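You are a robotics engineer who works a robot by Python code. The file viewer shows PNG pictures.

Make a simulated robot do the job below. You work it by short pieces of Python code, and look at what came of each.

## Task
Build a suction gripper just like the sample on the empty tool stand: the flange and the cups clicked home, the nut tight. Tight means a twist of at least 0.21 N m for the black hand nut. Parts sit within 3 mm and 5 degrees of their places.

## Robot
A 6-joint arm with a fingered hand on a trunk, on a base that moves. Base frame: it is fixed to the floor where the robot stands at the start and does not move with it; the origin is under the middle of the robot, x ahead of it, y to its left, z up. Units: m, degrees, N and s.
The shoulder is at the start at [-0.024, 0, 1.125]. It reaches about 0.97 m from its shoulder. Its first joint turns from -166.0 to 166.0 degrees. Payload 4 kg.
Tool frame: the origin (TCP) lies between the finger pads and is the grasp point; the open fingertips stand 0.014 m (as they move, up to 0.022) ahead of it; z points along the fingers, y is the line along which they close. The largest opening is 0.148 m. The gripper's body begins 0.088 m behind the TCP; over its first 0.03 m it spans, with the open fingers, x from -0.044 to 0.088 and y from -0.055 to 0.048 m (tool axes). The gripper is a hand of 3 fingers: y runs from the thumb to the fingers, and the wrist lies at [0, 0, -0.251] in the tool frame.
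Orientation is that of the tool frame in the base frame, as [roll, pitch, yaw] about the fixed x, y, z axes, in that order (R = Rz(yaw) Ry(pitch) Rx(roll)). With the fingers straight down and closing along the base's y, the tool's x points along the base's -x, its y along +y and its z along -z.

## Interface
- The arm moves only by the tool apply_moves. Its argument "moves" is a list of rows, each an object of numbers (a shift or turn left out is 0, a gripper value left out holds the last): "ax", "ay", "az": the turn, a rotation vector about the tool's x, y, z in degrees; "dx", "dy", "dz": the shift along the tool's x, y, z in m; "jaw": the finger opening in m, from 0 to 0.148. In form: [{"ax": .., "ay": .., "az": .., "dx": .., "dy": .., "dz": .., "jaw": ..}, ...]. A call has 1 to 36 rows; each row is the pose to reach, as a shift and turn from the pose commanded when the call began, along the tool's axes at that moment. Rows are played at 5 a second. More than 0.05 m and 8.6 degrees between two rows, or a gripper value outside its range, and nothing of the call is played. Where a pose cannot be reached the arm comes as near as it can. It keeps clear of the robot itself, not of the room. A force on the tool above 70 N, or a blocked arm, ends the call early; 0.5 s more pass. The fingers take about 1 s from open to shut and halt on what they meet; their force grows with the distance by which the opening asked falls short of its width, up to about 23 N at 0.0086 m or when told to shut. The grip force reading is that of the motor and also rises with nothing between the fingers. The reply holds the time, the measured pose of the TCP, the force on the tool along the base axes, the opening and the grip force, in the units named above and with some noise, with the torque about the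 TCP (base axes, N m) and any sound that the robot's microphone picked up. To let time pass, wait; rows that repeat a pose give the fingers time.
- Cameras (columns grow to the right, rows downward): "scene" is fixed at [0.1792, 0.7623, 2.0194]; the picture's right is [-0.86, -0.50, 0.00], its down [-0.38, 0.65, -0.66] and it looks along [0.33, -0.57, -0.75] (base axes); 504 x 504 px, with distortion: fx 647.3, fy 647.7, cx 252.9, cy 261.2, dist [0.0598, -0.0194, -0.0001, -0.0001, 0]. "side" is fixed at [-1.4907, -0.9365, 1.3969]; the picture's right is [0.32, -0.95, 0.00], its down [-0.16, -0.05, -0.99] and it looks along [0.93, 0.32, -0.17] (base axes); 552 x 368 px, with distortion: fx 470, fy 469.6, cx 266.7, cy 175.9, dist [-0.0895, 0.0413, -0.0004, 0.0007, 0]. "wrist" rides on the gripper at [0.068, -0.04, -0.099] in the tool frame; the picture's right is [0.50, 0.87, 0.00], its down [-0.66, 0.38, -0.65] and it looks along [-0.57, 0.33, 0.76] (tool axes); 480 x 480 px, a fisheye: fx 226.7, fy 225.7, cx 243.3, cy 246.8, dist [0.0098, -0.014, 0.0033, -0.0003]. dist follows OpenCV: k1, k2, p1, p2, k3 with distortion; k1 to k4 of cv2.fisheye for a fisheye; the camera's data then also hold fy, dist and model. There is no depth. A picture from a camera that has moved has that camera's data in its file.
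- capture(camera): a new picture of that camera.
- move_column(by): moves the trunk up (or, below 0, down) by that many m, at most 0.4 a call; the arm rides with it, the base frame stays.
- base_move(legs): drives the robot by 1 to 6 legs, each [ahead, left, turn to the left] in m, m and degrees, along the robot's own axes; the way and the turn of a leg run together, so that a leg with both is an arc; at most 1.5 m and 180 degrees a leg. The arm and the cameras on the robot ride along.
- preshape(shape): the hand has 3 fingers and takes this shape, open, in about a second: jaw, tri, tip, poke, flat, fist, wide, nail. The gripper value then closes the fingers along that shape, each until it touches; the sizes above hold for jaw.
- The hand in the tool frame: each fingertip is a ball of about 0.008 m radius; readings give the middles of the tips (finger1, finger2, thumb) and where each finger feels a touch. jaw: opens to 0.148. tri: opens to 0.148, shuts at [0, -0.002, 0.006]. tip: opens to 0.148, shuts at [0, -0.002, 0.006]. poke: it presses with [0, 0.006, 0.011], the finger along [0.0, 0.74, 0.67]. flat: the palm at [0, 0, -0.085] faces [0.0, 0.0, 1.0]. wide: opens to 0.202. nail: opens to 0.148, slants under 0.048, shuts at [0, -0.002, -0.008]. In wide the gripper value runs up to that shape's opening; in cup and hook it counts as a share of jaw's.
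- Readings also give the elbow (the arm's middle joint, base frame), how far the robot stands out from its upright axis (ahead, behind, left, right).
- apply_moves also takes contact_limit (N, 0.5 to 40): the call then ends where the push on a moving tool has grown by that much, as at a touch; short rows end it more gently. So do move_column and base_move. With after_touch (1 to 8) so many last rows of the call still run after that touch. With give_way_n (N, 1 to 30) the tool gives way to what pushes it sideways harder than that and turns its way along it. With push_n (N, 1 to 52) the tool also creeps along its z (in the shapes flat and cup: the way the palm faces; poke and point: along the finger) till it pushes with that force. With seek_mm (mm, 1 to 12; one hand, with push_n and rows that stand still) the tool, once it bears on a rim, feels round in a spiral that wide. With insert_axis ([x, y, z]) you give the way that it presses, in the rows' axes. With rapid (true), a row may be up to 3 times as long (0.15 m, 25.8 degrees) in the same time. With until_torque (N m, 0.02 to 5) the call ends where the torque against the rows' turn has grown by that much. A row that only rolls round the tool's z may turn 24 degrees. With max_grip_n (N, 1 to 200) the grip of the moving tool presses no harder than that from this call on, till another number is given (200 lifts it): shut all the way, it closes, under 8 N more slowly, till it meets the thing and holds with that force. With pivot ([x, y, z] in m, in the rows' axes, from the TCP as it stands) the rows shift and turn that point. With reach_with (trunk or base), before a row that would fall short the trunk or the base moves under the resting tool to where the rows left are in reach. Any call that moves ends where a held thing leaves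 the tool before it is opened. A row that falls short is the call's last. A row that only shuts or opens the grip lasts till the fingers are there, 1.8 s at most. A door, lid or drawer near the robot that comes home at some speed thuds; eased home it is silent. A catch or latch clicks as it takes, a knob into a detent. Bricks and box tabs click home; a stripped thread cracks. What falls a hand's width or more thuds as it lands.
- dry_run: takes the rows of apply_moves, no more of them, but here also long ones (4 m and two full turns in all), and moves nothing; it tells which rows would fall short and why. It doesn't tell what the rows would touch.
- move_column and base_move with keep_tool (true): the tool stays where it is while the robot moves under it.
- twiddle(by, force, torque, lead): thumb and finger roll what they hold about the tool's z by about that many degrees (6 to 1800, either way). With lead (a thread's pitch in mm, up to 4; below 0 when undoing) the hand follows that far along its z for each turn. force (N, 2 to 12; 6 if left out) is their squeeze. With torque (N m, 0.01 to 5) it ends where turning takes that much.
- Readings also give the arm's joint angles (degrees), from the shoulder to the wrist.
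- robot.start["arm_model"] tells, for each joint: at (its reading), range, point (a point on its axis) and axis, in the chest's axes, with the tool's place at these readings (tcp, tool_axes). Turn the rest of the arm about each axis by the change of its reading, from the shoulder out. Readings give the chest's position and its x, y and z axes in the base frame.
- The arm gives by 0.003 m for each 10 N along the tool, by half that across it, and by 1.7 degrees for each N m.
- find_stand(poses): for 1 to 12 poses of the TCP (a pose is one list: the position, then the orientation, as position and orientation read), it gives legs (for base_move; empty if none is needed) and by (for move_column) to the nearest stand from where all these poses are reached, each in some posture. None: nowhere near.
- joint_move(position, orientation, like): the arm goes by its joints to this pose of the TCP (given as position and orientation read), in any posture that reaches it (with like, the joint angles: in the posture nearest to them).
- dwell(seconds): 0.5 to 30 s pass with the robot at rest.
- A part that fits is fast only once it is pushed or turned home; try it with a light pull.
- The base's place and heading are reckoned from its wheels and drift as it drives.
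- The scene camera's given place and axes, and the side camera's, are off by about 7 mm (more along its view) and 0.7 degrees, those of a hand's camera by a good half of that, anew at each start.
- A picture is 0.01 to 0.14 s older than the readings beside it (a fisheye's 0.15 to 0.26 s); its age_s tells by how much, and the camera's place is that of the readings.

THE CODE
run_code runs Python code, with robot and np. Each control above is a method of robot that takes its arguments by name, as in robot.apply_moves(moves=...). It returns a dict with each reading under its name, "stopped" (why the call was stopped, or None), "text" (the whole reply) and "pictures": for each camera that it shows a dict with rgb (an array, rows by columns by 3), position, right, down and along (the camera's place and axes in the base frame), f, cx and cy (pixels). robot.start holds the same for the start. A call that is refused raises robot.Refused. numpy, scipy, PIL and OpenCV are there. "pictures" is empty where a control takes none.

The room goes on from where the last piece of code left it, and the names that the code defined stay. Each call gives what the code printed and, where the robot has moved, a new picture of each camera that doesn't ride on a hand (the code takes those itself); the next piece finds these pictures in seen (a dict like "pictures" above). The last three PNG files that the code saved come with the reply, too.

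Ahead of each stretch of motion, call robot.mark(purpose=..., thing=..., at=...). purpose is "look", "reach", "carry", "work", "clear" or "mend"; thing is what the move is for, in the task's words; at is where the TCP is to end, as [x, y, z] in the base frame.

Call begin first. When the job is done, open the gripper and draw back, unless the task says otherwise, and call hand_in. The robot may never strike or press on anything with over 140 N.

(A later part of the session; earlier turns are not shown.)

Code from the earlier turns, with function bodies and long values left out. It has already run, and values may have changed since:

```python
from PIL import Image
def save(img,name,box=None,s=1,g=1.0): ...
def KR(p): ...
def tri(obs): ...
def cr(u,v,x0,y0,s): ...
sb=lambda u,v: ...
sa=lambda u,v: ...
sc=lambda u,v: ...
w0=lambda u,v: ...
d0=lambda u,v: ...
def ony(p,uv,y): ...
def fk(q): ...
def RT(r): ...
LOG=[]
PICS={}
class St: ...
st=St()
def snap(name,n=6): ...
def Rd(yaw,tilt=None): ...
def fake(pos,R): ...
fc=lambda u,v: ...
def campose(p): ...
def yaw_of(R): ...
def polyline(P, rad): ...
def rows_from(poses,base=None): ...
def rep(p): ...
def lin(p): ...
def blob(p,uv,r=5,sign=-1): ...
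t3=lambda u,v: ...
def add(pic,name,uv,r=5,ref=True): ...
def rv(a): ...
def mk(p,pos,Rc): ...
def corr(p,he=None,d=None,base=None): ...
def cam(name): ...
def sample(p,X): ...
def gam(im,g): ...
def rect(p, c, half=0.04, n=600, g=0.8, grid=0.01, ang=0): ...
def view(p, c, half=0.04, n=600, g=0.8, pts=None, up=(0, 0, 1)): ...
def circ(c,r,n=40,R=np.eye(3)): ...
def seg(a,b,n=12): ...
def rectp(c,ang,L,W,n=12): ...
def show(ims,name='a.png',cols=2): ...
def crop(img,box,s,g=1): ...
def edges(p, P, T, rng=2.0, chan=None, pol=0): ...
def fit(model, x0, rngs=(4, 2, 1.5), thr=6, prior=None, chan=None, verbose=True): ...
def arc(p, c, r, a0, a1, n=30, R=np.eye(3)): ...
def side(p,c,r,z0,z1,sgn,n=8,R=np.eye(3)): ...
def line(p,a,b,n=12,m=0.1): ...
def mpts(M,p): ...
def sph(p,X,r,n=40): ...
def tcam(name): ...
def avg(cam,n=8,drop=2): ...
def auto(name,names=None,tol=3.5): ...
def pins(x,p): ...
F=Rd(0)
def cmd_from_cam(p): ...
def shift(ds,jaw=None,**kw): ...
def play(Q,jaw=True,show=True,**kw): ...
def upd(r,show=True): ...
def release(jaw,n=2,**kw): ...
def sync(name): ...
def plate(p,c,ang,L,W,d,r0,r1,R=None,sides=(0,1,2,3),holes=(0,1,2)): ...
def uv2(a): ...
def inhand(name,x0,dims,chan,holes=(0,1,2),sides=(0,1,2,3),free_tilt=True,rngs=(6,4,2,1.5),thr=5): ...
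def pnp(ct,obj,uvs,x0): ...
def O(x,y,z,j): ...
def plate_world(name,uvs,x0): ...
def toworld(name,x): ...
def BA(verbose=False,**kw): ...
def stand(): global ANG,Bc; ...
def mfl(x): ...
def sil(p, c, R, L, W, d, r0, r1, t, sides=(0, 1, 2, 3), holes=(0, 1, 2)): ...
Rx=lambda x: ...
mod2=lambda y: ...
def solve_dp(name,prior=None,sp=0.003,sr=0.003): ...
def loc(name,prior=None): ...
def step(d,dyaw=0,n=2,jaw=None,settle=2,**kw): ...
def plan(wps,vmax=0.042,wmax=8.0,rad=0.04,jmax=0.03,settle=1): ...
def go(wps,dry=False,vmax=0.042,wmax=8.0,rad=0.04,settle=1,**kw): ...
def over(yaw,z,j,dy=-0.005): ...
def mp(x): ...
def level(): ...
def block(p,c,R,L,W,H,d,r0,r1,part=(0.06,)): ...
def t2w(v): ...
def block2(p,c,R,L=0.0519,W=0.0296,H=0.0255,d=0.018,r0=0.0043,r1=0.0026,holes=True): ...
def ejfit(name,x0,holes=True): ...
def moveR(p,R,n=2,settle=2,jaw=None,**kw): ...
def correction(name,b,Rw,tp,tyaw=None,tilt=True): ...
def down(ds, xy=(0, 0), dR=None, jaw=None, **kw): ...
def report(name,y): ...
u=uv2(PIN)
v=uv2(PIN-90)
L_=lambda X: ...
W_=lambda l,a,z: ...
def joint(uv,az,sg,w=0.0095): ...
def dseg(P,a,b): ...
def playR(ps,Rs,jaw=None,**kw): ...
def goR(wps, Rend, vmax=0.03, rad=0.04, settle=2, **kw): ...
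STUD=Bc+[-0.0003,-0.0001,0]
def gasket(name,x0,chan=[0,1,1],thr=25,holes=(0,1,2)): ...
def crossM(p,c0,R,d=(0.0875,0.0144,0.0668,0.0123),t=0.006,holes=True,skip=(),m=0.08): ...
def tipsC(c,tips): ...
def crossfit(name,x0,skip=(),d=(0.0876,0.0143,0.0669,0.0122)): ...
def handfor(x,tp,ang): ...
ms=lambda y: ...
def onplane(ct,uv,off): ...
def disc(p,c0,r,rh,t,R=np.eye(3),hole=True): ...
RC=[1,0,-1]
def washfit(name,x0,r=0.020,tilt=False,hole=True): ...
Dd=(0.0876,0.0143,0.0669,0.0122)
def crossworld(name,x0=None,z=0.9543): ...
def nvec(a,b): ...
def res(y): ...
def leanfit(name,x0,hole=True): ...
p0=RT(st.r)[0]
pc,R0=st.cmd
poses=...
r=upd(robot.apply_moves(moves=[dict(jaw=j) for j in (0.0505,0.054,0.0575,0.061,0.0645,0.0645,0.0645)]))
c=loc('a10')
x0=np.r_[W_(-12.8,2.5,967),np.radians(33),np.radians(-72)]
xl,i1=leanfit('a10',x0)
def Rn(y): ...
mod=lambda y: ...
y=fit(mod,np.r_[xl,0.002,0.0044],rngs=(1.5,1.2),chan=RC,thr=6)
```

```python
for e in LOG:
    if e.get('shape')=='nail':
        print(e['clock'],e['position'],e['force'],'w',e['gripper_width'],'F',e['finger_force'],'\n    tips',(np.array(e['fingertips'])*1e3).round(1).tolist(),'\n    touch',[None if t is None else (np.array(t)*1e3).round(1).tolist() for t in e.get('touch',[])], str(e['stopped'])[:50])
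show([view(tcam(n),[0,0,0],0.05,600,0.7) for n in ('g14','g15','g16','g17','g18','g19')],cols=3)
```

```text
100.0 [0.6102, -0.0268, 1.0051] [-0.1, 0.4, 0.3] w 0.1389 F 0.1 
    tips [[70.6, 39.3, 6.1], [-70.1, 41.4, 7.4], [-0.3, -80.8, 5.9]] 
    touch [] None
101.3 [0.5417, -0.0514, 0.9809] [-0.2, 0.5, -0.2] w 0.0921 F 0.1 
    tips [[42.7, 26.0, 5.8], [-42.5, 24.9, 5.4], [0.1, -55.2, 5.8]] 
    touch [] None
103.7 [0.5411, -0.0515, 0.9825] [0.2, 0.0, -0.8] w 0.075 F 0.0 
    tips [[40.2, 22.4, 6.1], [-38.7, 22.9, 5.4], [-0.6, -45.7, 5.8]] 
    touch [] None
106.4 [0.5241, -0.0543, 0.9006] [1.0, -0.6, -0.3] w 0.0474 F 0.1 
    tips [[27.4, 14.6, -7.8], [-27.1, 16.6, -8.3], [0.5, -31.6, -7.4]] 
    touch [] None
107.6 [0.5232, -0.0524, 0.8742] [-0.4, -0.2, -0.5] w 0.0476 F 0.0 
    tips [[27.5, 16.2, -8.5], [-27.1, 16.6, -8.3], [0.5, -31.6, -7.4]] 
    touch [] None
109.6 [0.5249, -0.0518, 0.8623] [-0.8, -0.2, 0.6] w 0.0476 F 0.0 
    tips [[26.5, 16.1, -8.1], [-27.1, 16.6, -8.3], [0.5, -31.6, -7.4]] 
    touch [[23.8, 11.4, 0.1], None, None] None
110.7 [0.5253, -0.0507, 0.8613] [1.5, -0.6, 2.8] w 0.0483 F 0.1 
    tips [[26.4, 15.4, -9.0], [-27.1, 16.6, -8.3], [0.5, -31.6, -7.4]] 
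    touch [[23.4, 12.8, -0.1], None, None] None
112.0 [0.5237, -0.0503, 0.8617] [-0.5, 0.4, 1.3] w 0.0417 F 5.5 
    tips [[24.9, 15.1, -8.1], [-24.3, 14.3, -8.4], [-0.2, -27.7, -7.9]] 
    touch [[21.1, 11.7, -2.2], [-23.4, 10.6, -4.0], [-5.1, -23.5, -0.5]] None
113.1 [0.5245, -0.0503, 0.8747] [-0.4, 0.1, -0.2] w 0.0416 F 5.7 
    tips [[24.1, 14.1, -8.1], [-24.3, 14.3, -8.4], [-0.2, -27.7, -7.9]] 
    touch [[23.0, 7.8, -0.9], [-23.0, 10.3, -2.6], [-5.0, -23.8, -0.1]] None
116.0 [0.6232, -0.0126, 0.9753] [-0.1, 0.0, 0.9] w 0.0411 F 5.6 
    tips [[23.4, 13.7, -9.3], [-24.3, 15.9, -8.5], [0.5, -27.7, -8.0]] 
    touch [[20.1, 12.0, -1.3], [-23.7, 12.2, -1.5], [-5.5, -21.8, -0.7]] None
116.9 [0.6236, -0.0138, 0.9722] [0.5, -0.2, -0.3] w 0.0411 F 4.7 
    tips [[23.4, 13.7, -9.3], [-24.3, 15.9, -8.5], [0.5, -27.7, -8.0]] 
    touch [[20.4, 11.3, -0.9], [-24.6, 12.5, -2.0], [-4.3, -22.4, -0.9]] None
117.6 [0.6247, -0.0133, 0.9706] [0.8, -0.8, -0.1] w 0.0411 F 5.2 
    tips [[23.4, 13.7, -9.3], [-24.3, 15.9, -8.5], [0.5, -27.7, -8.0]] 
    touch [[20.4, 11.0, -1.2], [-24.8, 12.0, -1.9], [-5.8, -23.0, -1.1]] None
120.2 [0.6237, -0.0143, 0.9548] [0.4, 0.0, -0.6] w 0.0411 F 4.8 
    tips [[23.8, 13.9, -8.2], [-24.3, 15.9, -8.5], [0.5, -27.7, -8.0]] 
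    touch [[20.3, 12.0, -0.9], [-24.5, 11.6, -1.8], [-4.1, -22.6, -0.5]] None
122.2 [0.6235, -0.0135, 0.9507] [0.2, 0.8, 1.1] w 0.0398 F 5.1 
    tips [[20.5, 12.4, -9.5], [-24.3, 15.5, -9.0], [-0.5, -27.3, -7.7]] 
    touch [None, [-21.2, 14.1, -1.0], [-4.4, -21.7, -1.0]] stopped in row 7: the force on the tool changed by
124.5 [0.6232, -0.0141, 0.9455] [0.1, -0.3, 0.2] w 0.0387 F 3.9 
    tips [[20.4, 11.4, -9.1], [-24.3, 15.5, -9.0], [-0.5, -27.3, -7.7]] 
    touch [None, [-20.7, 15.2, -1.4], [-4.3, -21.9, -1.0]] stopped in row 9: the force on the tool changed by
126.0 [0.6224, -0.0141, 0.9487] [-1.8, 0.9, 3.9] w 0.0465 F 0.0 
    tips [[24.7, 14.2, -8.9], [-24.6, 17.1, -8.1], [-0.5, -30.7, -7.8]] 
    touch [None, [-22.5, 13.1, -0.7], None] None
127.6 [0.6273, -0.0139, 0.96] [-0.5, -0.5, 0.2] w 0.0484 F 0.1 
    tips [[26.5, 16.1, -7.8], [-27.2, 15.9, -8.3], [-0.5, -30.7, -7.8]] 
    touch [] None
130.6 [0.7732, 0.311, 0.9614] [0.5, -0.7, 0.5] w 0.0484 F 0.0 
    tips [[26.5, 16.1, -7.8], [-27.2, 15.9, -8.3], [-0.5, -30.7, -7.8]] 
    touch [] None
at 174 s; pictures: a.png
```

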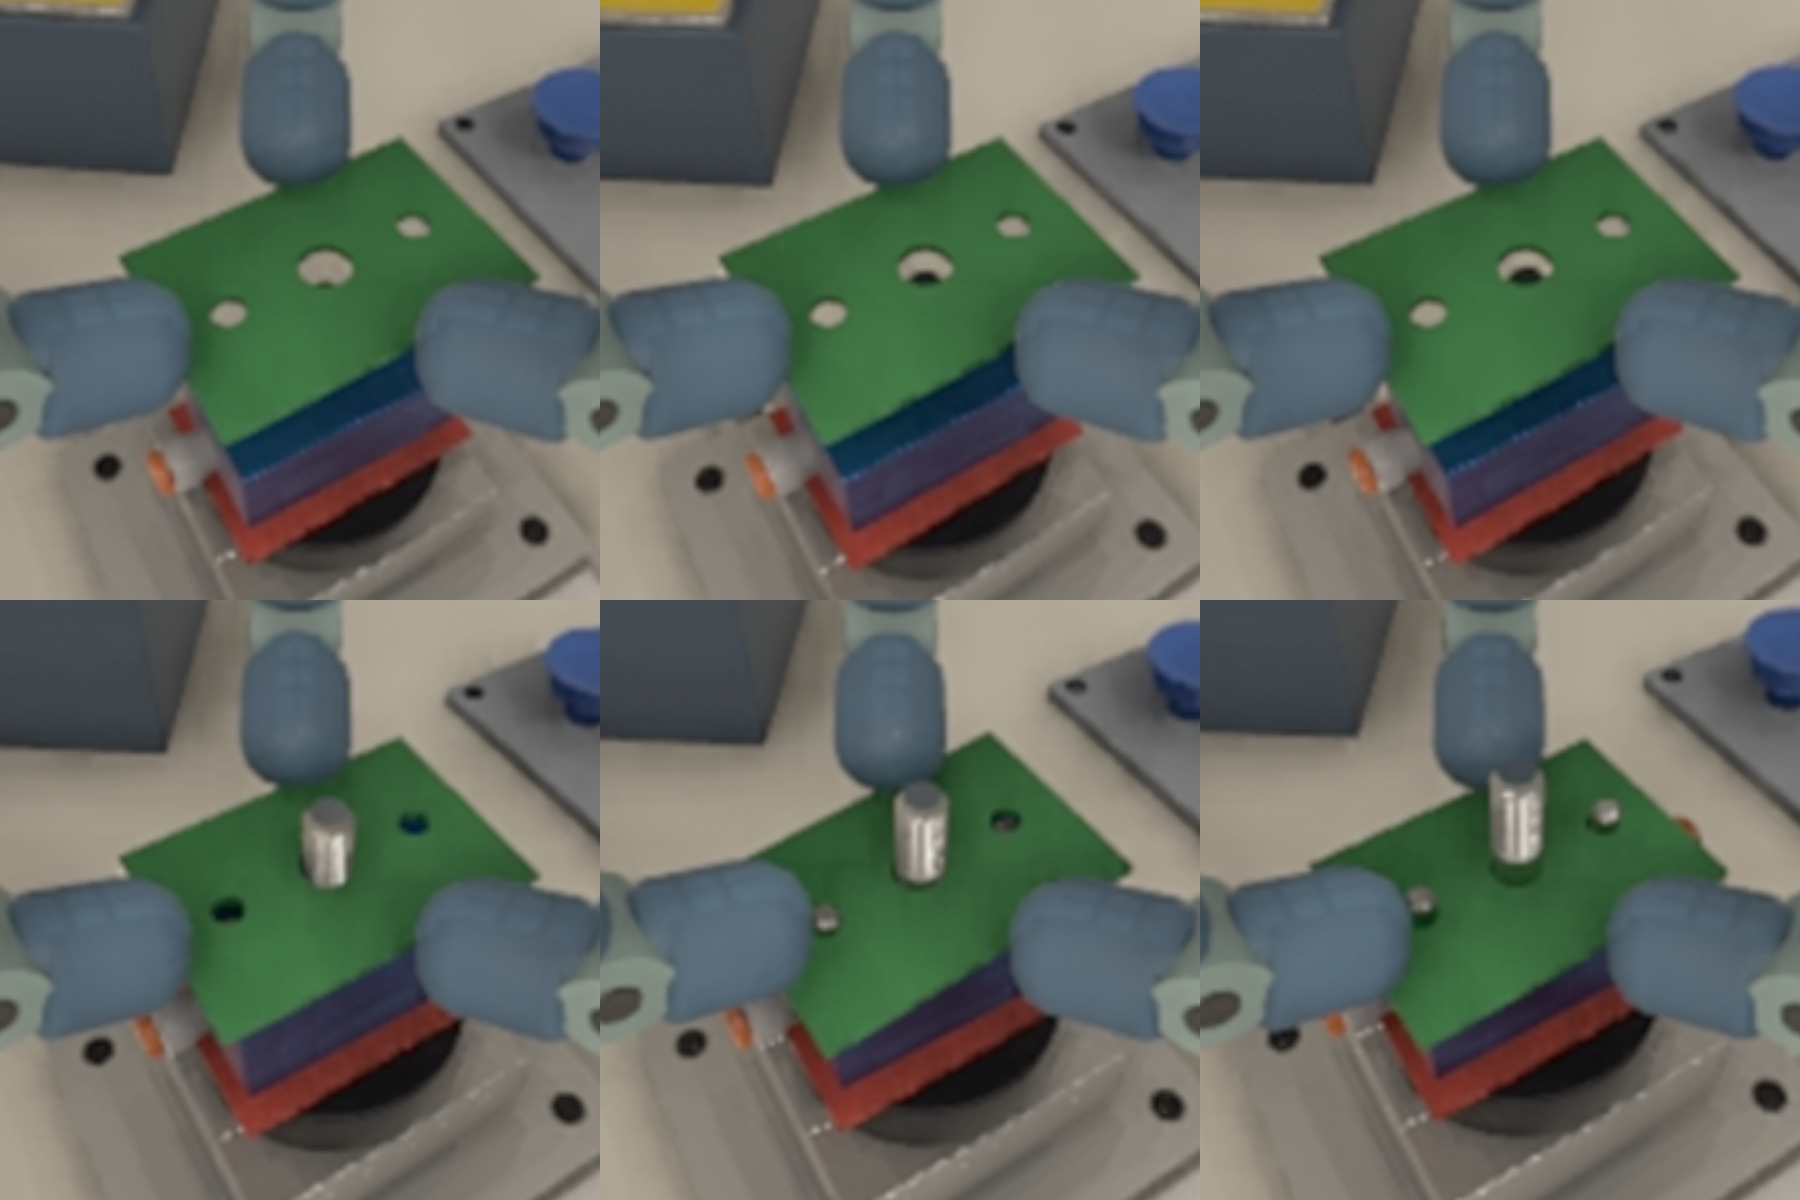

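```python
robot.mark(purpose='mend',thing='orange washer',at=[float(x) for x in W_(-16,-21,970)])
off=st.cmd[0]-c['TP']; print(off)
T=W_(-4.9,-15.8,984)+off; p0=st.cmd[0]
r=go([(p0+[0,0,0.014],113.75,0.0645),(T+[0,0,0.003],113.75,0.032),(T,113.75,0.032)],vmax=0.012,rad=0.006,settle=3)
p=snap('a11'); c=loc('a11'); tips=c['TP']+np.array(st.r['fingertips'])@c['TR'].T; print([L_(t) for t in tips])
xl,i1=leanfit('a11',xl); Image.fromarray(i1).save('a.png')
```

```text
[-0.0015  0.0005  0.0017]
clock 176.1 | positi [0.609, -0.0241, 0.9849] | orient [-179.7, -0.2, 113.9] | force [1.2, 0.4, -0.3] | moment [0.02, 0.03, -0.01] | grippe 0.033 | finger 0.0
    {'mean force': [0.3, -0.09, 0.18]}
loc a11 ['Ba', 'Bb', 'Sa', 'T1', 'T4'] maxres 0.27 DP [-0.5 -1.5 -1. ] sd [0.18 0.27 0.3 ] TP [ 0.6095 -0.0224  0.9841] rpy [179.93  -0.15 113.93]
[array([ 18.8, -15.9, 978.5]), array([-17.2,   5. , 977.8]), array([-16.6, -37.2, 977.3])]
fit n 45 med|r| 0.11 inl 0.96 [ 0.6278 -0.033   0.9652  0.5104 -1.323 ]
centre [-13.7   3.7 965.2] tilt 29.2 az -76.0 low edge [-29.2   9.5 953.7]
at 176 s; pictures: scene, side, a.png
```

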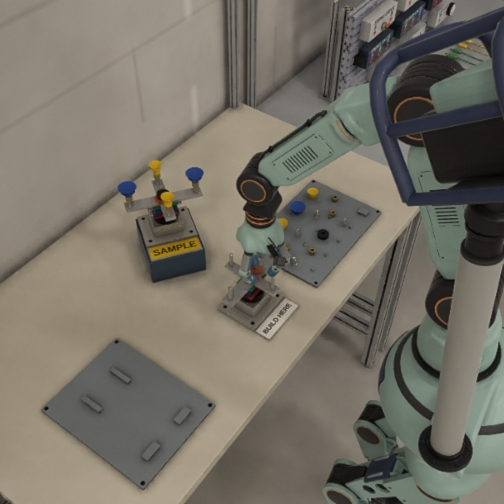

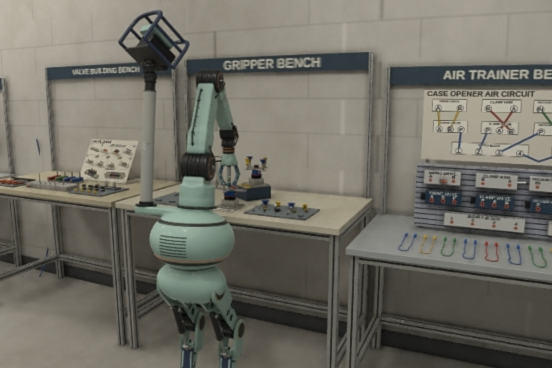

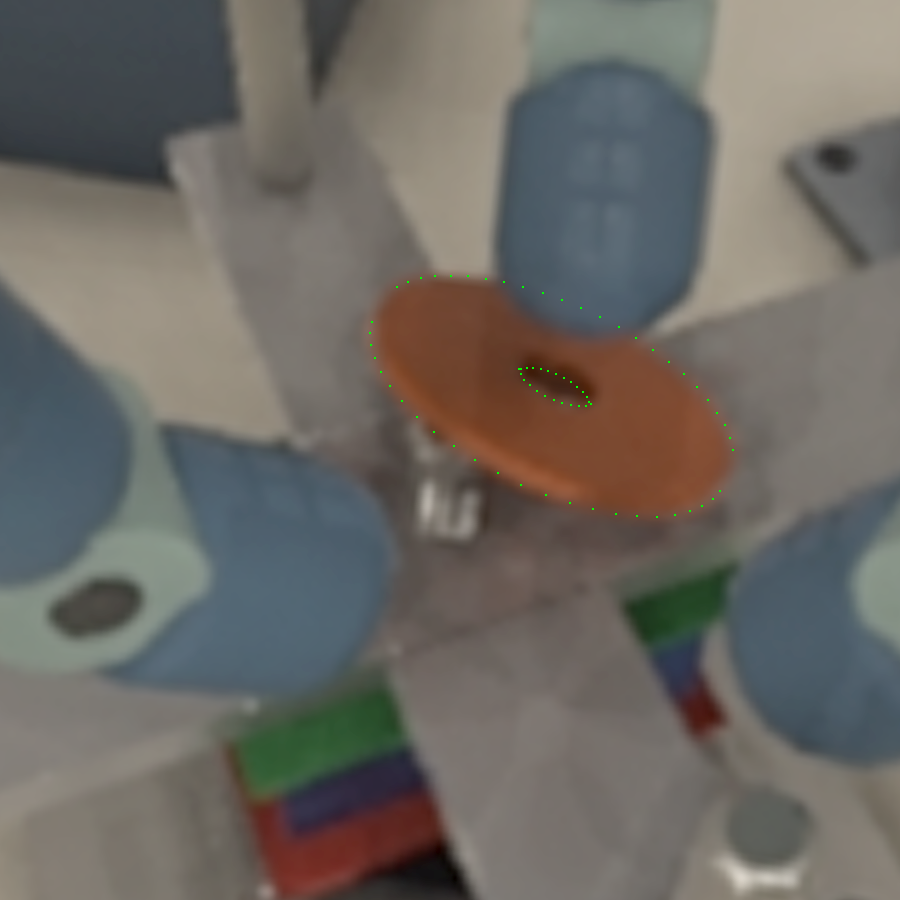

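```python
r=down([0.002,0.004,0.005,0.006,0.0065,0.007,0.0075,0.008,0.008],contact_limit=1.5)
p=snap('a12'); c=loc('a12'); tips=c['TP']+np.array(st.r['fingertips'])@c['TR'].T; print([L_(t) for t in tips])
xl,i1=leanfit('a12',xl,hole=False); Image.fromarray(i1).save('a.png')
```

```text
clock 178.3 | positi [0.6101, -0.0232, 0.9783] | orient [-179.8, -0.2, 113.9] | force [-0.1, -0.2, 0.7] | moment [-0.03, -0.04, 0.01] | grippe 0.0321 | finger 0.0
    {'touch': [None, [-0.0198, 0.0125, 0.0147], None]}
   STOP: stopped in row 8: the force on the tool changed by as much as was asked; the commanded pose now lies on the row's line, as far along as the tool got
loc a12 ['Ba', 'Bb', 'Sa', 'T1', 'T4'] maxres 0.37 DP [-0.5  1.7 -1.1] sd [0.17 0.27 0.31] TP [ 0.6096 -0.0226  0.9775] rpy [179.92  -0.23 113.94]
[array([ 18.7, -15.8, 971.9]), array([-17.3,   5.1, 971.1]), array([-16.7, -37. , 970.6])]
fit n 35 med|r| 0.07 inl 1.0 [ 0.6281 -0.0332  0.9653  0.5127 -1.3257]
centre [-14.    4.1 965.3] tilt 29.4 az -76.0 low edge [-29.4   9.8 953.7]
at 178 s; pictures: scene, side, a.png
```

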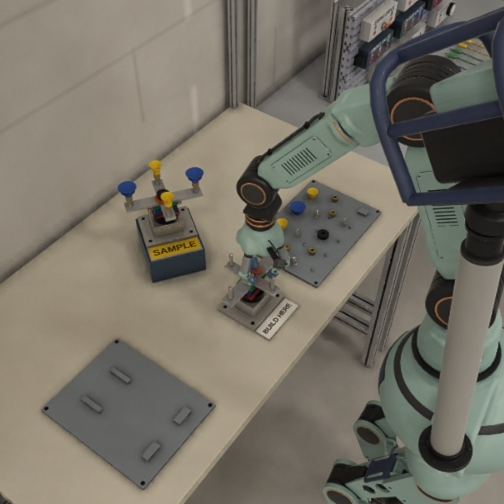

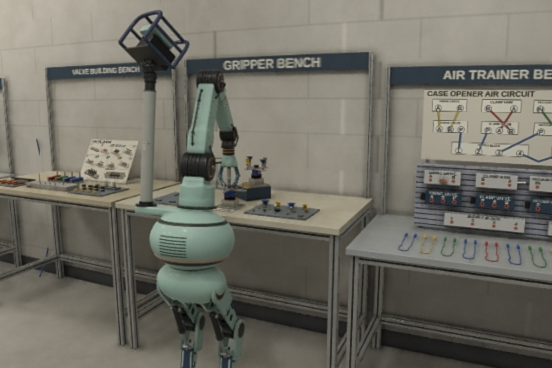

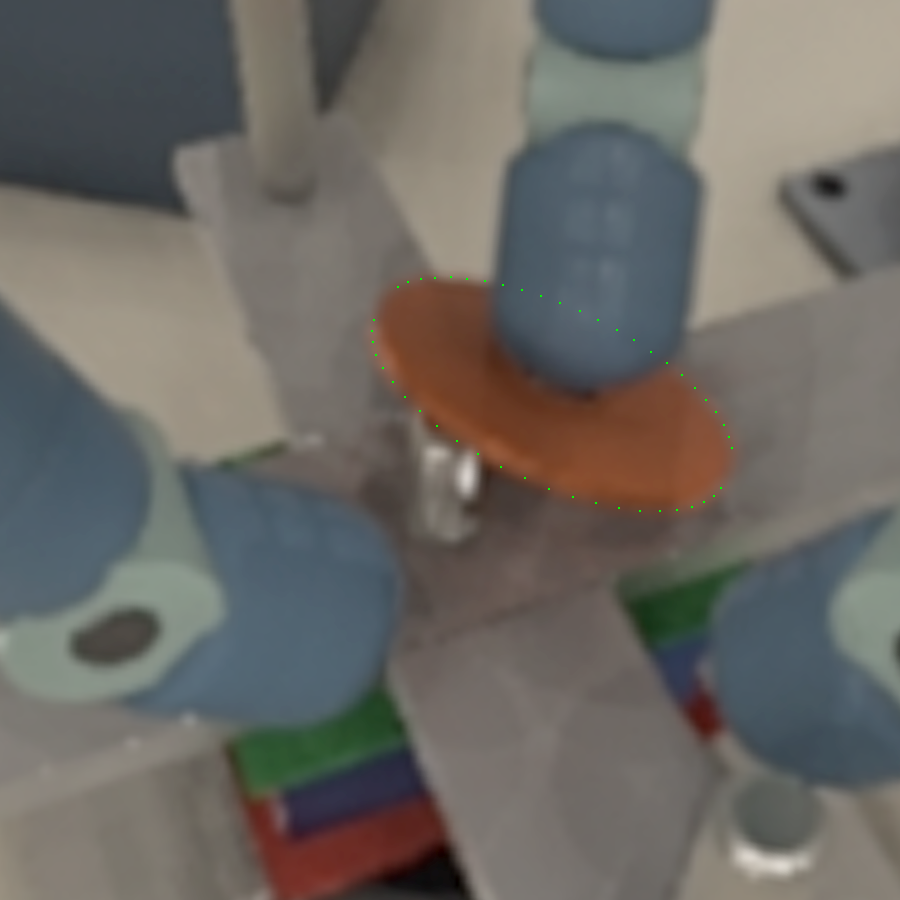

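```python
p0,R0=st.cmd; sh=-0.0107*u-0.0046*v
ks=list(np.linspace(0,1,11)[1:])+[1]*7
poses=[(p0+sh*k+[0,0,-0.0012*k],R0,None) for k in ks]
r=upd(robot.apply_moves(moves=rows_from(poses),push_n=2)); st.cmd=(np.r_[poses[-1][0][:2],r['position'][2]],R0)
p=snap('a13'); c=loc('a13'); tips=c['TP']+np.array(st.r['fingertips'])@c['TR'].T; print([L_(t) for t in tips])
Image.fromarray(view(c,W_(-25,0,958),0.045,900,0.7,circ(W_(-27,0.5,956.3),0.02))).save('a.png')
```

```text
clock 182.1 | positi [0.6028, -0.0323, 0.9746] | orient [-179.8, -0.1, 113.9] | force [0.9, 0.6, 1.8] | moment [-0.01, 0.04, 0.01] | grippe 0.033 | finger 0.1
    {'mean force': [0.1, 0.04, 1.26], 'touch': [None, [-0.0186, 0.0125, 0.0139], None]}
PICTURE CHANGED during capture 41.03703703703703
loc a13 ['Ba', 'Bb', 'Sa', 'T1', 'T4'] maxres 0.24 DP [-0.  -0.7 -1.1] sd [0.16 0.26 0.26] TP [ 0.6035 -0.0326  0.9742] rpy [179.86  -0.15 113.93]
[array([  8. , -20.7, 968.6]), array([-28. ,   0.1, 967.9]), array([-27.4, -42. , 967.4])]
at 182 s; pictures: scene, side, a.png
```

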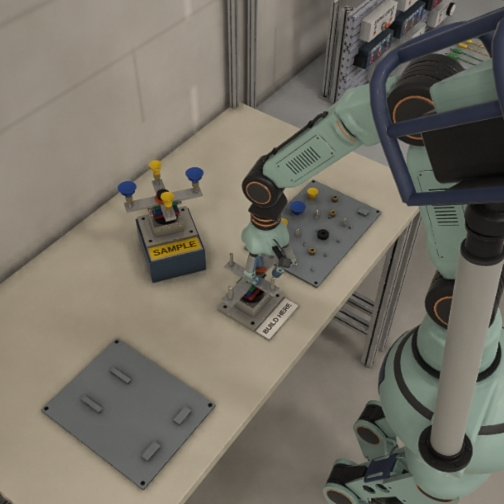

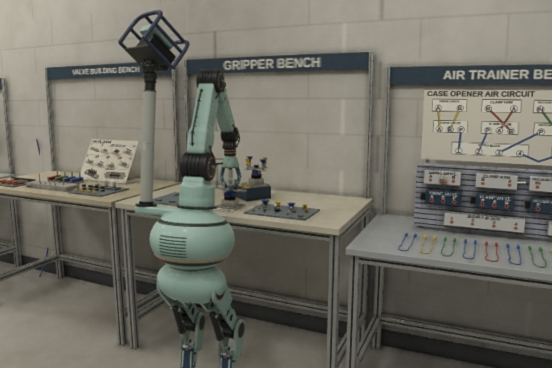

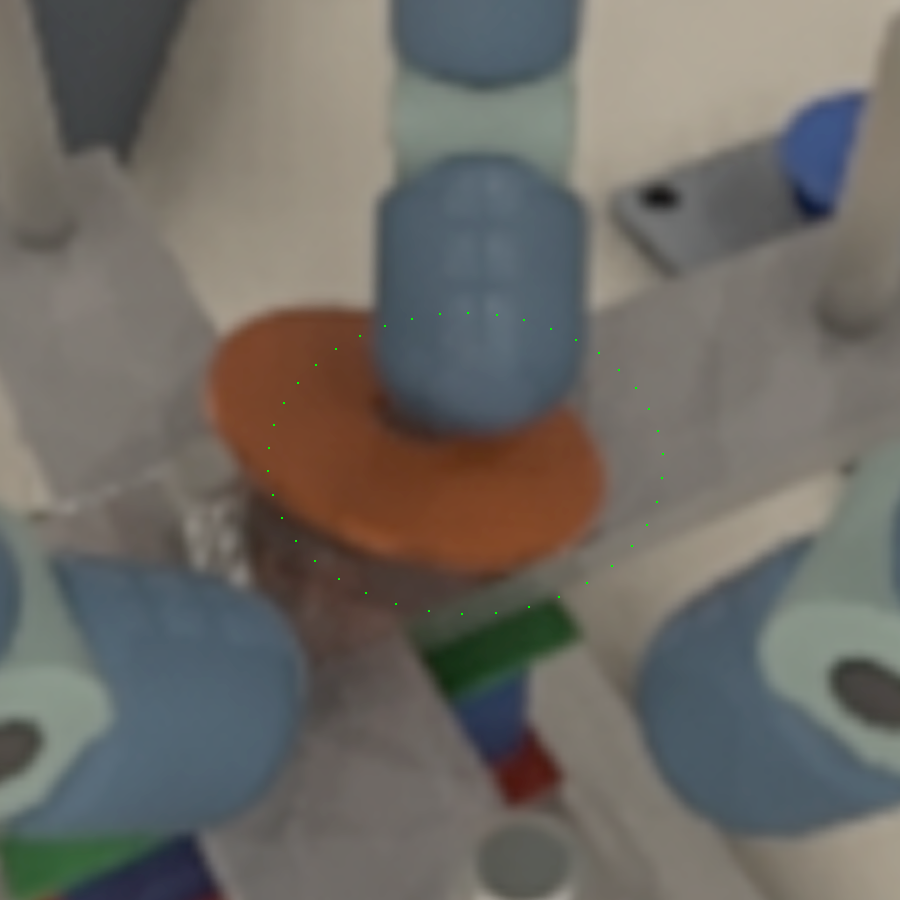

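```python
p=snap('a14'); c=loc('a14')
x0=np.r_[W_(-22,1,964),np.radians(23),np.radians(-90)]
xl,i1=leanfit('a14',x0,hole=False); Image.fromarray(i1).save('a.png')
```

```text
loc a14 ['Ba', 'Bb', 'Sa', 'T1', 'T4'] maxres 0.23 DP [ 0.1 -0.8 -0.9] sd [0.16 0.27 0.27] TP [ 0.6035 -0.0328  0.9745] rpy [179.83  -0.18 113.95]
fit n 33 med|r| 0.19 inl 0.97 [ 0.6247 -0.0404  0.9632  0.4179 -1.5572]
centre [-21.5   1.5 963.2] tilt 23.9 az -89.0 low edge [-38.8   3.6 953.3]
at 186 s; pictures: a.png
```

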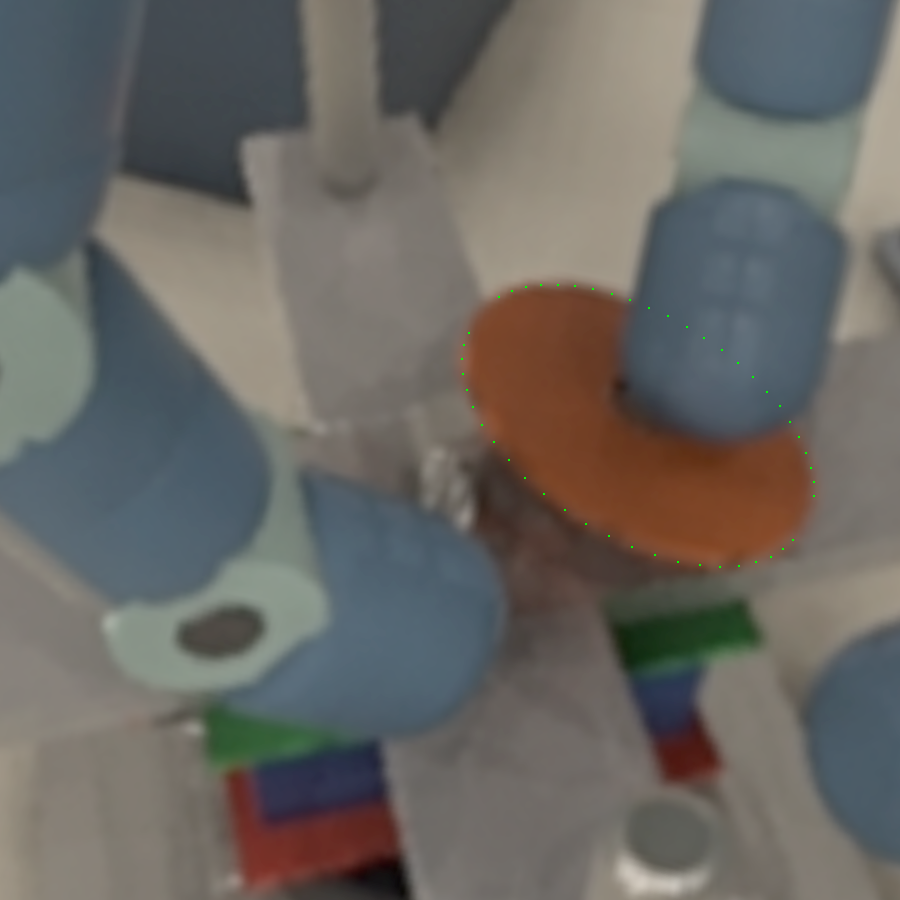

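```python
p0,R0=st.cmd; sh=-0.005*u-0.0005*v
ks=list(np.linspace(0,1,6)[1:])+[1]*5
poses=[(p0+sh*k+[0,0,-0.002*k],R0,None) for k in ks]
r=upd(robot.apply_moves(moves=rows_from(poses),push_n=2)); st.cmd=(np.r_[poses[-1][0][:2],r['position'][2]],R0)
p=snap('a15'); c=loc('a15'); tips=c['TP']+np.array(st.r['fingertips'])@c['TR'].T; print([L_(t) for t in tips])
Image.fromarray(view(c,W_(-25,0,958),0.045,900,0.7,circ(W_(-27,0.5,956.3),0.02))).save('a.png')
```

```text
clock 187.7 | positi [0.6031, -0.038, 0.9707] | orient [-179.8, -0.2, 113.9] | force [-0.4, 0.2, -0.2] | moment [-0.01, -0.05, -0.01] | grippe 0.0322 | finger 0.1
    {'mean force': [0.2, -0.22, 0.5], 'touch': [None, [-0.0206, 0.0098, 0.0152], None]}
loc a15 ['Ba', 'Bb', 'T1', 'T4'] maxres 0.19 DP [-0.3  0.9  0.3] sd [0.23 0.29 0.29] TP [ 0.6027 -0.0375  0.9704] rpy [179.99  -0.15 113.95]
[array([  3.1, -21. , 964.8]), array([-32.9,  -0.1, 964. ]), array([-32.3, -42.3, 963.6])]
at 188 s; pictures: scene, side, a.png
```

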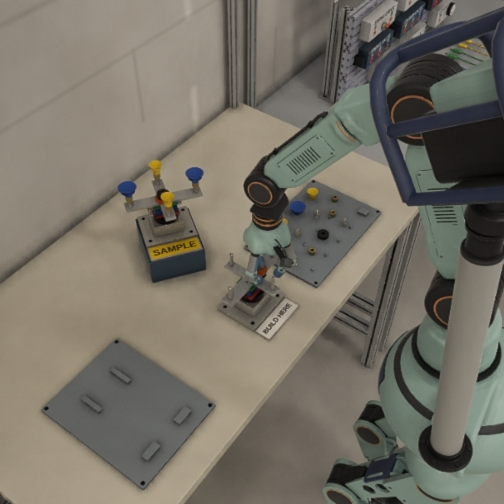

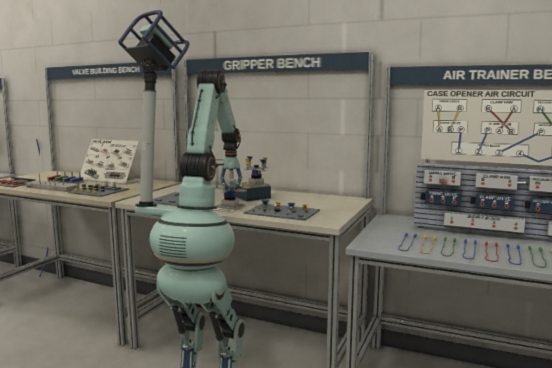

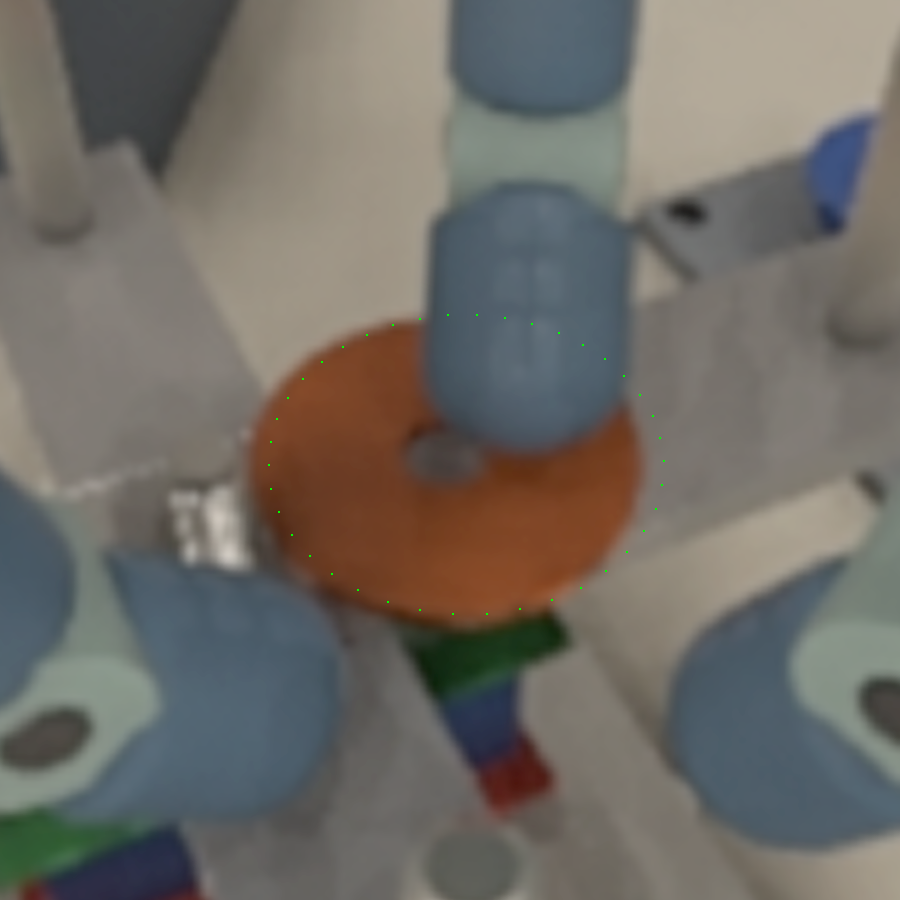

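```python
robot.mark(purpose='mend',thing='orange washer',at=[float(x) for x in W_(-26.5,0,955)])
p0=st.cmd[0]; T=W_(-26.5,0,1026)+[0,0.0,0]
r=go([(p0+[0,0,0.004],113.75,0.032),(p0+[0,0,0.035],113.75,0.032),(T,100,0.032)],vmax=0.03,rad=0.012,settle=1)
r=upd(robot.preshape(shape='nail')); st.jaw=0.148
r=go([(T+[0,0,-0.004],77.75,0.047),(W_(-26.5,0,968),77.75,0.047)],vmax=0.025,rad=0.004,settle=3)
p=snap('a16'); c=loc('a16'); tips=c['TP']+np.array(st.r['fingertips'])@c['TR'].T; print([L_(t) for t in tips])
mod=lambda y:disc(c,[y[0],y[1],0.9564],y[2],0.0042,0.0021)
y=fit(mod,[*W_(-24.6,0,0)[:2],0.020],rngs=(3,2,1.5),chan=RC,thr=10); print(L_(np.r_[y[:2],0.9564]),y[2],L_(c['TP'])); yw=y
Image.fromarray(view(c,W_(-25,0,958),0.05,900,0.7,mpts(mod(y),c))).save('a.png')
```

```text
clock 189.1 | positi [0.6243, -0.046, 1.0257] | orient [180.0, -0.1, 100.3] | force [-0.4, -0.4, -0.2] | moment [0.0, 0.01, -0.02] | grippe 0.0331 | finger 0.0
clock 190.0 | positi [0.6239, -0.0459, 1.0256] | orient [179.9, -0.1, 100.5] | force [0.3, -0.1, -0.4] | moment [0.0, 0.02, -0.01] | grippe 0.1382 | finger 0.1
clock 192.7 | positi [0.6235, -0.0459, 0.9675] | orient [-179.8, 0.0, 78.0] | force [0.3, -0.2, -0.4] | moment [0.03, 0.0, -0.05] | grippe 0.0489 | finger 0.0
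    {'mean force': [-0.04, -0.1, 0.04]}
loc a16 ['Bb', 'T1'] maxres 0.02 DP [ 1.1  0.8 -0.1] sd [0.32 0.33 0.5 ] TP [ 0.6244 -0.0459  0.9667] rpy [-179.92   -0.08   78.18]
[array([ -2.2,  20.6, 974.5]), array([-55.7,  14.6, 974.9]), array([-23.6, -29.9, 975.2])]
fit n 65 med|r| 0.2 inl 0.69 [ 0.6241 -0.0441  0.0199]
[-25.2   1.2 956.4] 0.01987528885875157 [-26.9   1.8 966.7]
at 193 s; pictures: scene, side, a.png
```

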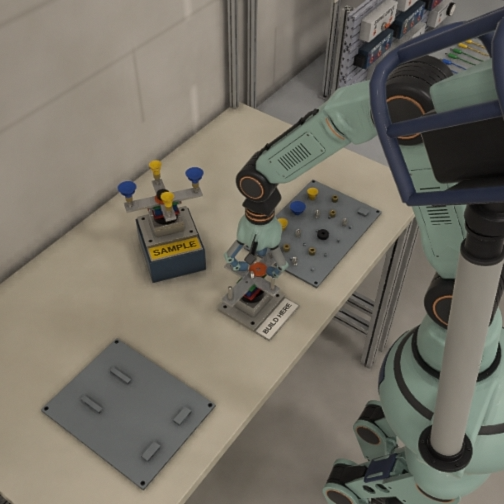

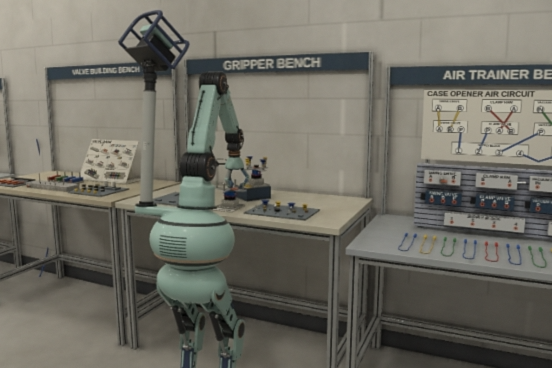

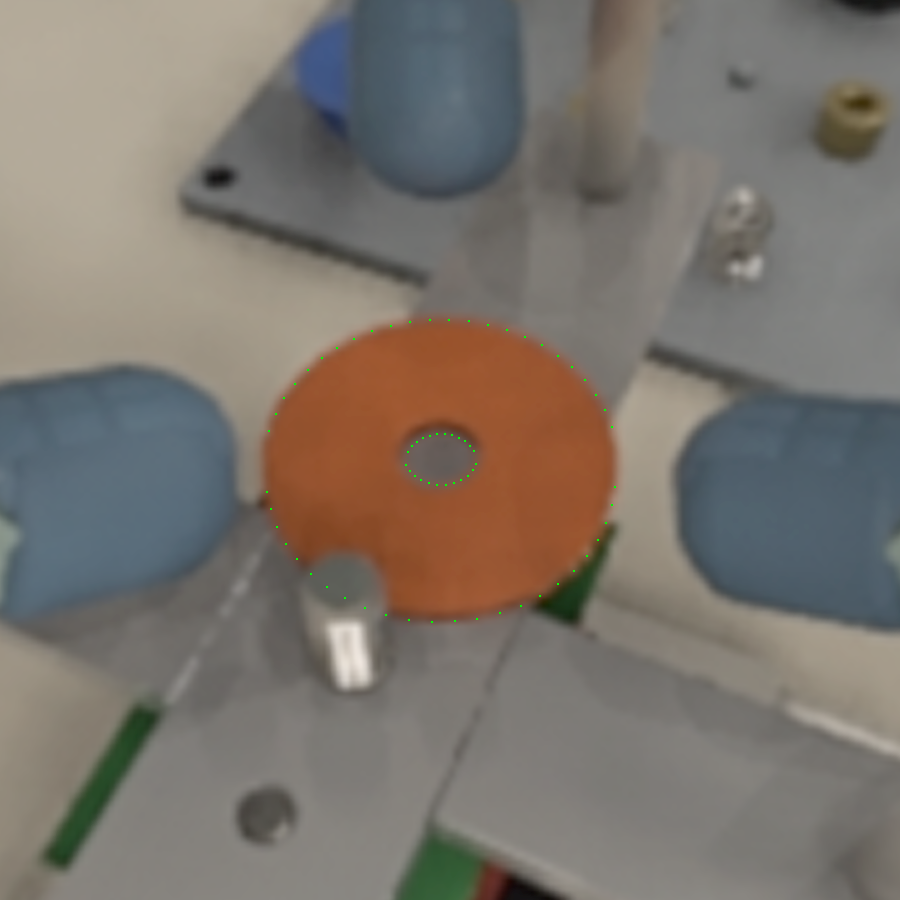

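```python
sh=0.0006*u-0.001*v
r=down([0.004,0.008,0.010,0.011,0.0118,0.0124,0.013,0.0135,0.014],xy=sh[:2],contact_limit=1.5)
print(r['fingertips'])
p=snap('a17'); c=loc('a17'); tips=c['TP']+np.array(st.r['fingertips'])@c['TR'].T; print([L_(t) for t in tips])
mod=lambda y:disc(c,[y[0],y[1],0.9564],y[2],0.0042,0.0021)
y=fit(mod,yw,rngs=(3,2,1.5),chan=RC,thr=10); print(L_(np.r_[y[:2],0.9564]),y[2],L_(c['TP'])); yw=y
Image.fromarray(view(c,W_(-25,0,958),0.05,900,0.7,mpts(mod(y),c))).save('a.png')
```

```text
clock 194.8 | positi [0.6236, -0.0456, 0.9548] | orient [-179.8, 0.0, 78.0] | force [-0.4, -0.3, 1.2] | moment [-0.06, -0.03, 0.02] | grippe 0.0483 | finger 0.1
    {'touch': [None, [-0.0231, 0.0124, -0.0007], None]}
[[0.0264, 0.0163, -0.0077], [-0.0274, 0.0155, -0.0082], [-0.0002, -0.0316, -0.0082]]
loc a17 ['Bb', 'T1'] maxres 0.02 DP [ 1.1 -1.2  1.2] sd [0.28 0.29 0.49] TP [ 0.6239 -0.045   0.9541] rpy [-179.92   -0.07   78.18]
[array([ -1.5,  20. , 961.8]), array([-54.9,  14. , 962.2]), array([-23.3, -30.3, 962.3])]
fit n 61 med|r| 0.21 inl 0.75 [ 0.6242 -0.044   0.0198]
[-25.1   1.3 956.4] 0.019806216000852566 [-26.2   1.2 954.1]
at 195 s; pictures: scene, side, a.png
```

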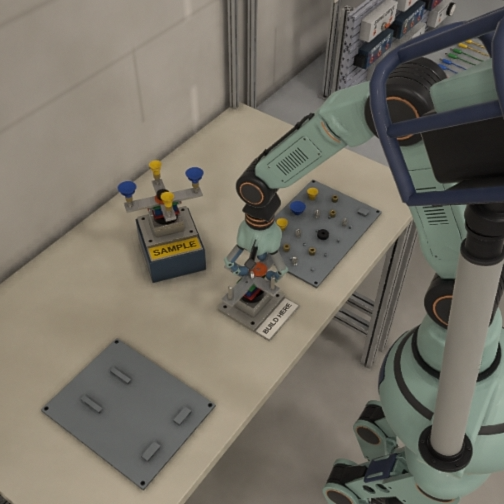

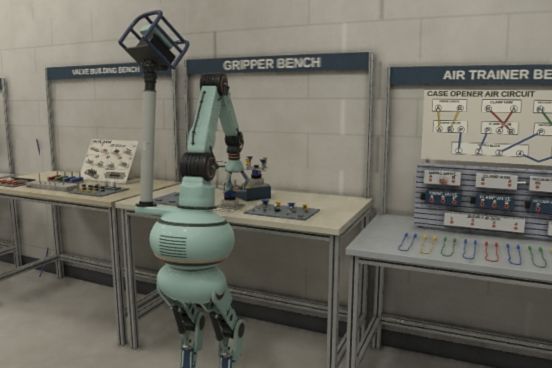

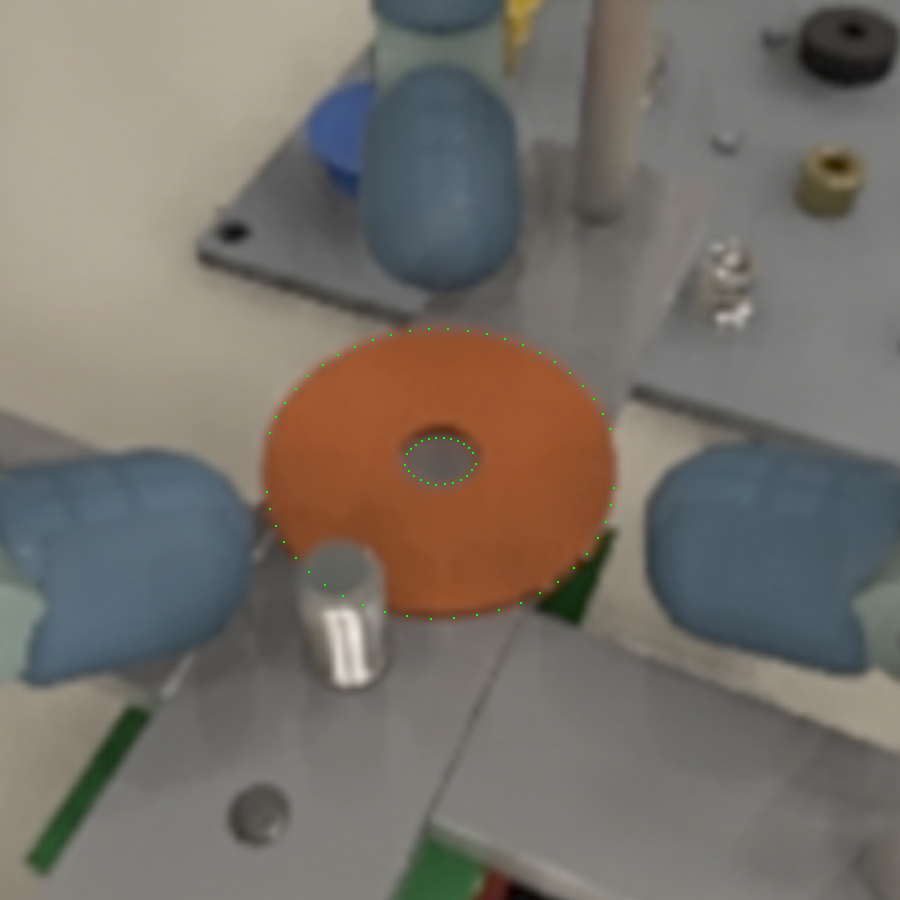

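```python
pc,R0=st.cmd
r=upd(robot.apply_moves(moves=[dict(jaw=0.024)]*4,push_n=2,max_grip_n=5)); st.jaw=0.024; print(r['fingertips'])
p=snap('a18'); c=loc('a18')
def washfit(name,x0,r=0.020,tilt=False,hole=True):
    ct=tcam(name); mod=lambda y:disc(ct,y[:3],r,0.0042,0.0021,rv([y[3],y[4],0]),hole)
    y=fit(mod,x0[:5],rngs=(4,2,1.5),chan=RC,thr=10,prior=lambda y:y[3:5]/(0.1 if tilt else 0.0005)); cw,a=toworld(name,np.r_[y[:3],0])
    print('in hand',(y[:3]*1e3).round(2),np.degrees(y[3:5]).round(1),'world',cw,L_(cw))
    return y,cw,view(ct,y[:3],0.04,800,0.7,mpts(mod(y),ct))
xw,cw,im=washfit('a18',[0,0,0.002,0,0],tilt=True); Image.fromarray(im).save('a.png')
```

```text
clock 196.5 | positi [0.6234, -0.0456, 0.9552] | orient [-179.8, 0.0, 78.0] | force [-0.7, 0.2, 2.3] | moment [0.0, 0.0, 0.04] | grippe 0.0235 | finger 0.1
    {'mean force': [-0.22, -0.17, -0.05], 'touch': [[0.0113, 0.007, -0.0007], [-0.0127, 0.0066, -0.0014], None]}
   STOP: stopped in row 4: the held thing left the tool; the commanded pose is now the measured one
[[0.0154, 0.0083, -0.0091], [-0.017, 0.0105, -0.009], [-0.0006, -0.0197, -0.0094]]
loc a18 ['Bb'] maxres 0.00 DP [ 1.1 -1.3 -0.1] sd [0.38 0.31 3.  ] TP [ 0.6237 -0.0451  0.9533] rpy [-179.95   -0.1    78.08]
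fit n 36 med|r| 0.2 inl 0.81 [-0.0001 -0.0067 -0.0016 -0.0243  0.072 ]
in hand [-0.15 -6.69 -1.61] [-1.4  4.1] world [ 0.6302 -0.0466  0.9516] [-27.    7.6 951.6]
at 197 s; pictures: scene, side, a.png
```

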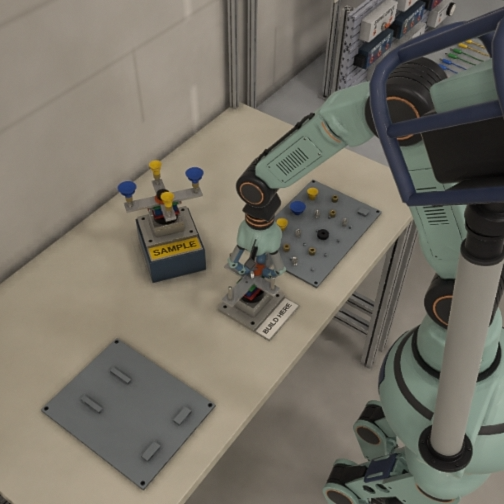

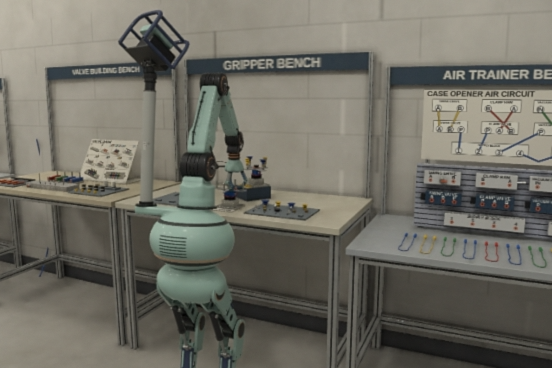

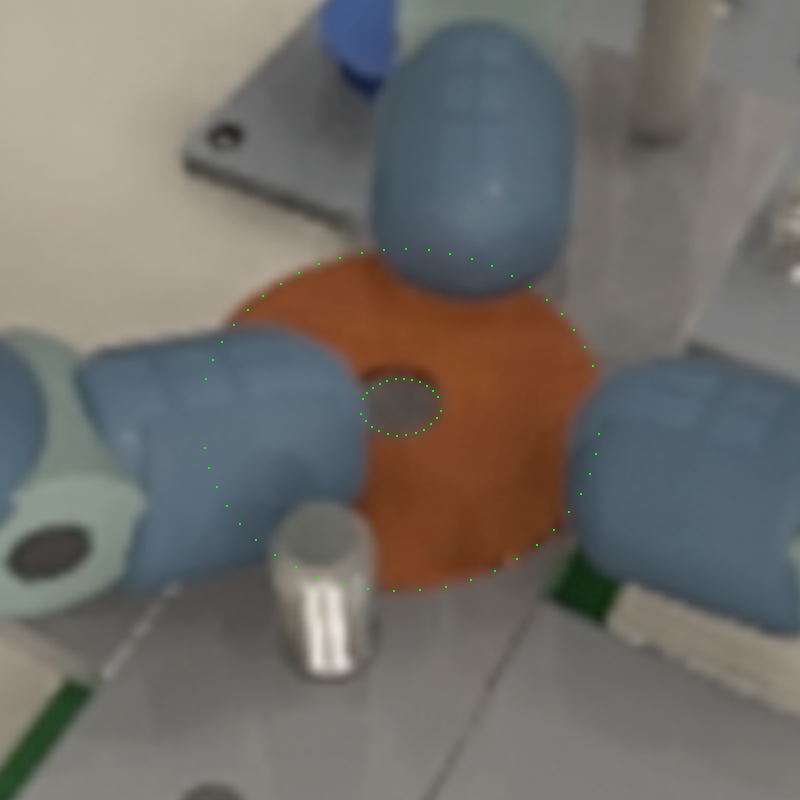

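```python
p=snap('a19'); c=loc('a19')
for n in ('a15','a16','a17','a19'):
    ct=tcam(n); cc=cam(n)
    x0=np.r_[F@cc['TR'].T@(np.array([*STUD[:2],0.9543])-cc['TP']),np.radians(83.2-yaw_of(cc['TR'])),0,0]
    mod=lambda y:crossM(ct,y[:3],Rx(y),d=Dd,holes=False)+[arc(ct,y[:3]+0.018*Rx(y)[:,0],0.0028,0,345,20,Rx(y))]+[arc(ct,y[:3]+0.0164*Rx(y)[:,2],0.0031,-100,100,16,Rx(y))]
    y=fit(mod,x0,rngs=(2,1.5),thr=4,prior=lambda y:y[4:6]/0.003,verbose=False)
    print(n,'cross top in tool z',(y[2]*1e3).round(2),'loc says',(x0[2]*1e3).round(2),'reading z',PICS[n]['tp'][2],np.degrees(y[3:6]).round(2))
for n,x0 in (('a16',[0.001,0,-0.011,0,0]),('a17',[0.001,0,0.001,0,0]),('a19',[0.001,-0.005,0.001,0,0])):
    xw,cw,im=washfit(n,x0,r=0.0201)
save(p['rgb'],'a.png',s=2,g=0.8); Image.fromarray(im).save('b.png')
```

```text
loc a19 ['Bb', 'T1'] maxres 0.03 DP [ 1.2 -1.2 -0.2] sd [0.28 0.29 0.49] TP [ 0.6239 -0.045   0.9531] rpy [-179.95   -0.1    78.2 ]
a15 cross top in tool z -16.64 loc says -16.12 reading z 0.9707 [-30.79  -0.11   0.17]
a16 cross top in tool z -12.56 loc says -12.49 reading z 0.9675 [ 4.82 -0.37  0.05]
a17 cross top in tool z 0.48 loc says 0.17 reading z 0.9548 [ 5.5  -0.42 -0.59]
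a19 cross top in tool z 1.17 loc says 1.14 reading z 0.9552 [ 5.51 -1.07 -0.32]
fit n 62 med|r| 0.13 inl 0.76 [ 0.001   0.0003 -0.0114 -0.      0.    ]
in hand [  1.03   0.32 -11.43] [-0.  0.] world [ 0.6243 -0.0448  0.9553] [-25.9   1.5 955.3]
fit n 62 med|r| 0.17 inl 0.71 [ 0.0001 -0.0006  0.0009 -0.     -0.    ]
in hand [ 0.08 -0.58  0.92] [-0. -0.] world [ 0.6245 -0.0451  0.955 ] [-26.1   1.8 955. ]
fit n 40 med|r| 0.25 inl 0.72 [ 0.0017 -0.0056  0.0012 -0.      0.    ]
in hand [ 1.73 -5.64  1.24] [-0.  0.] world [ 0.6297 -0.0445  0.9543] [-25.    6.9 954.3]
at 197 s; pictures: a.png, b.png
```

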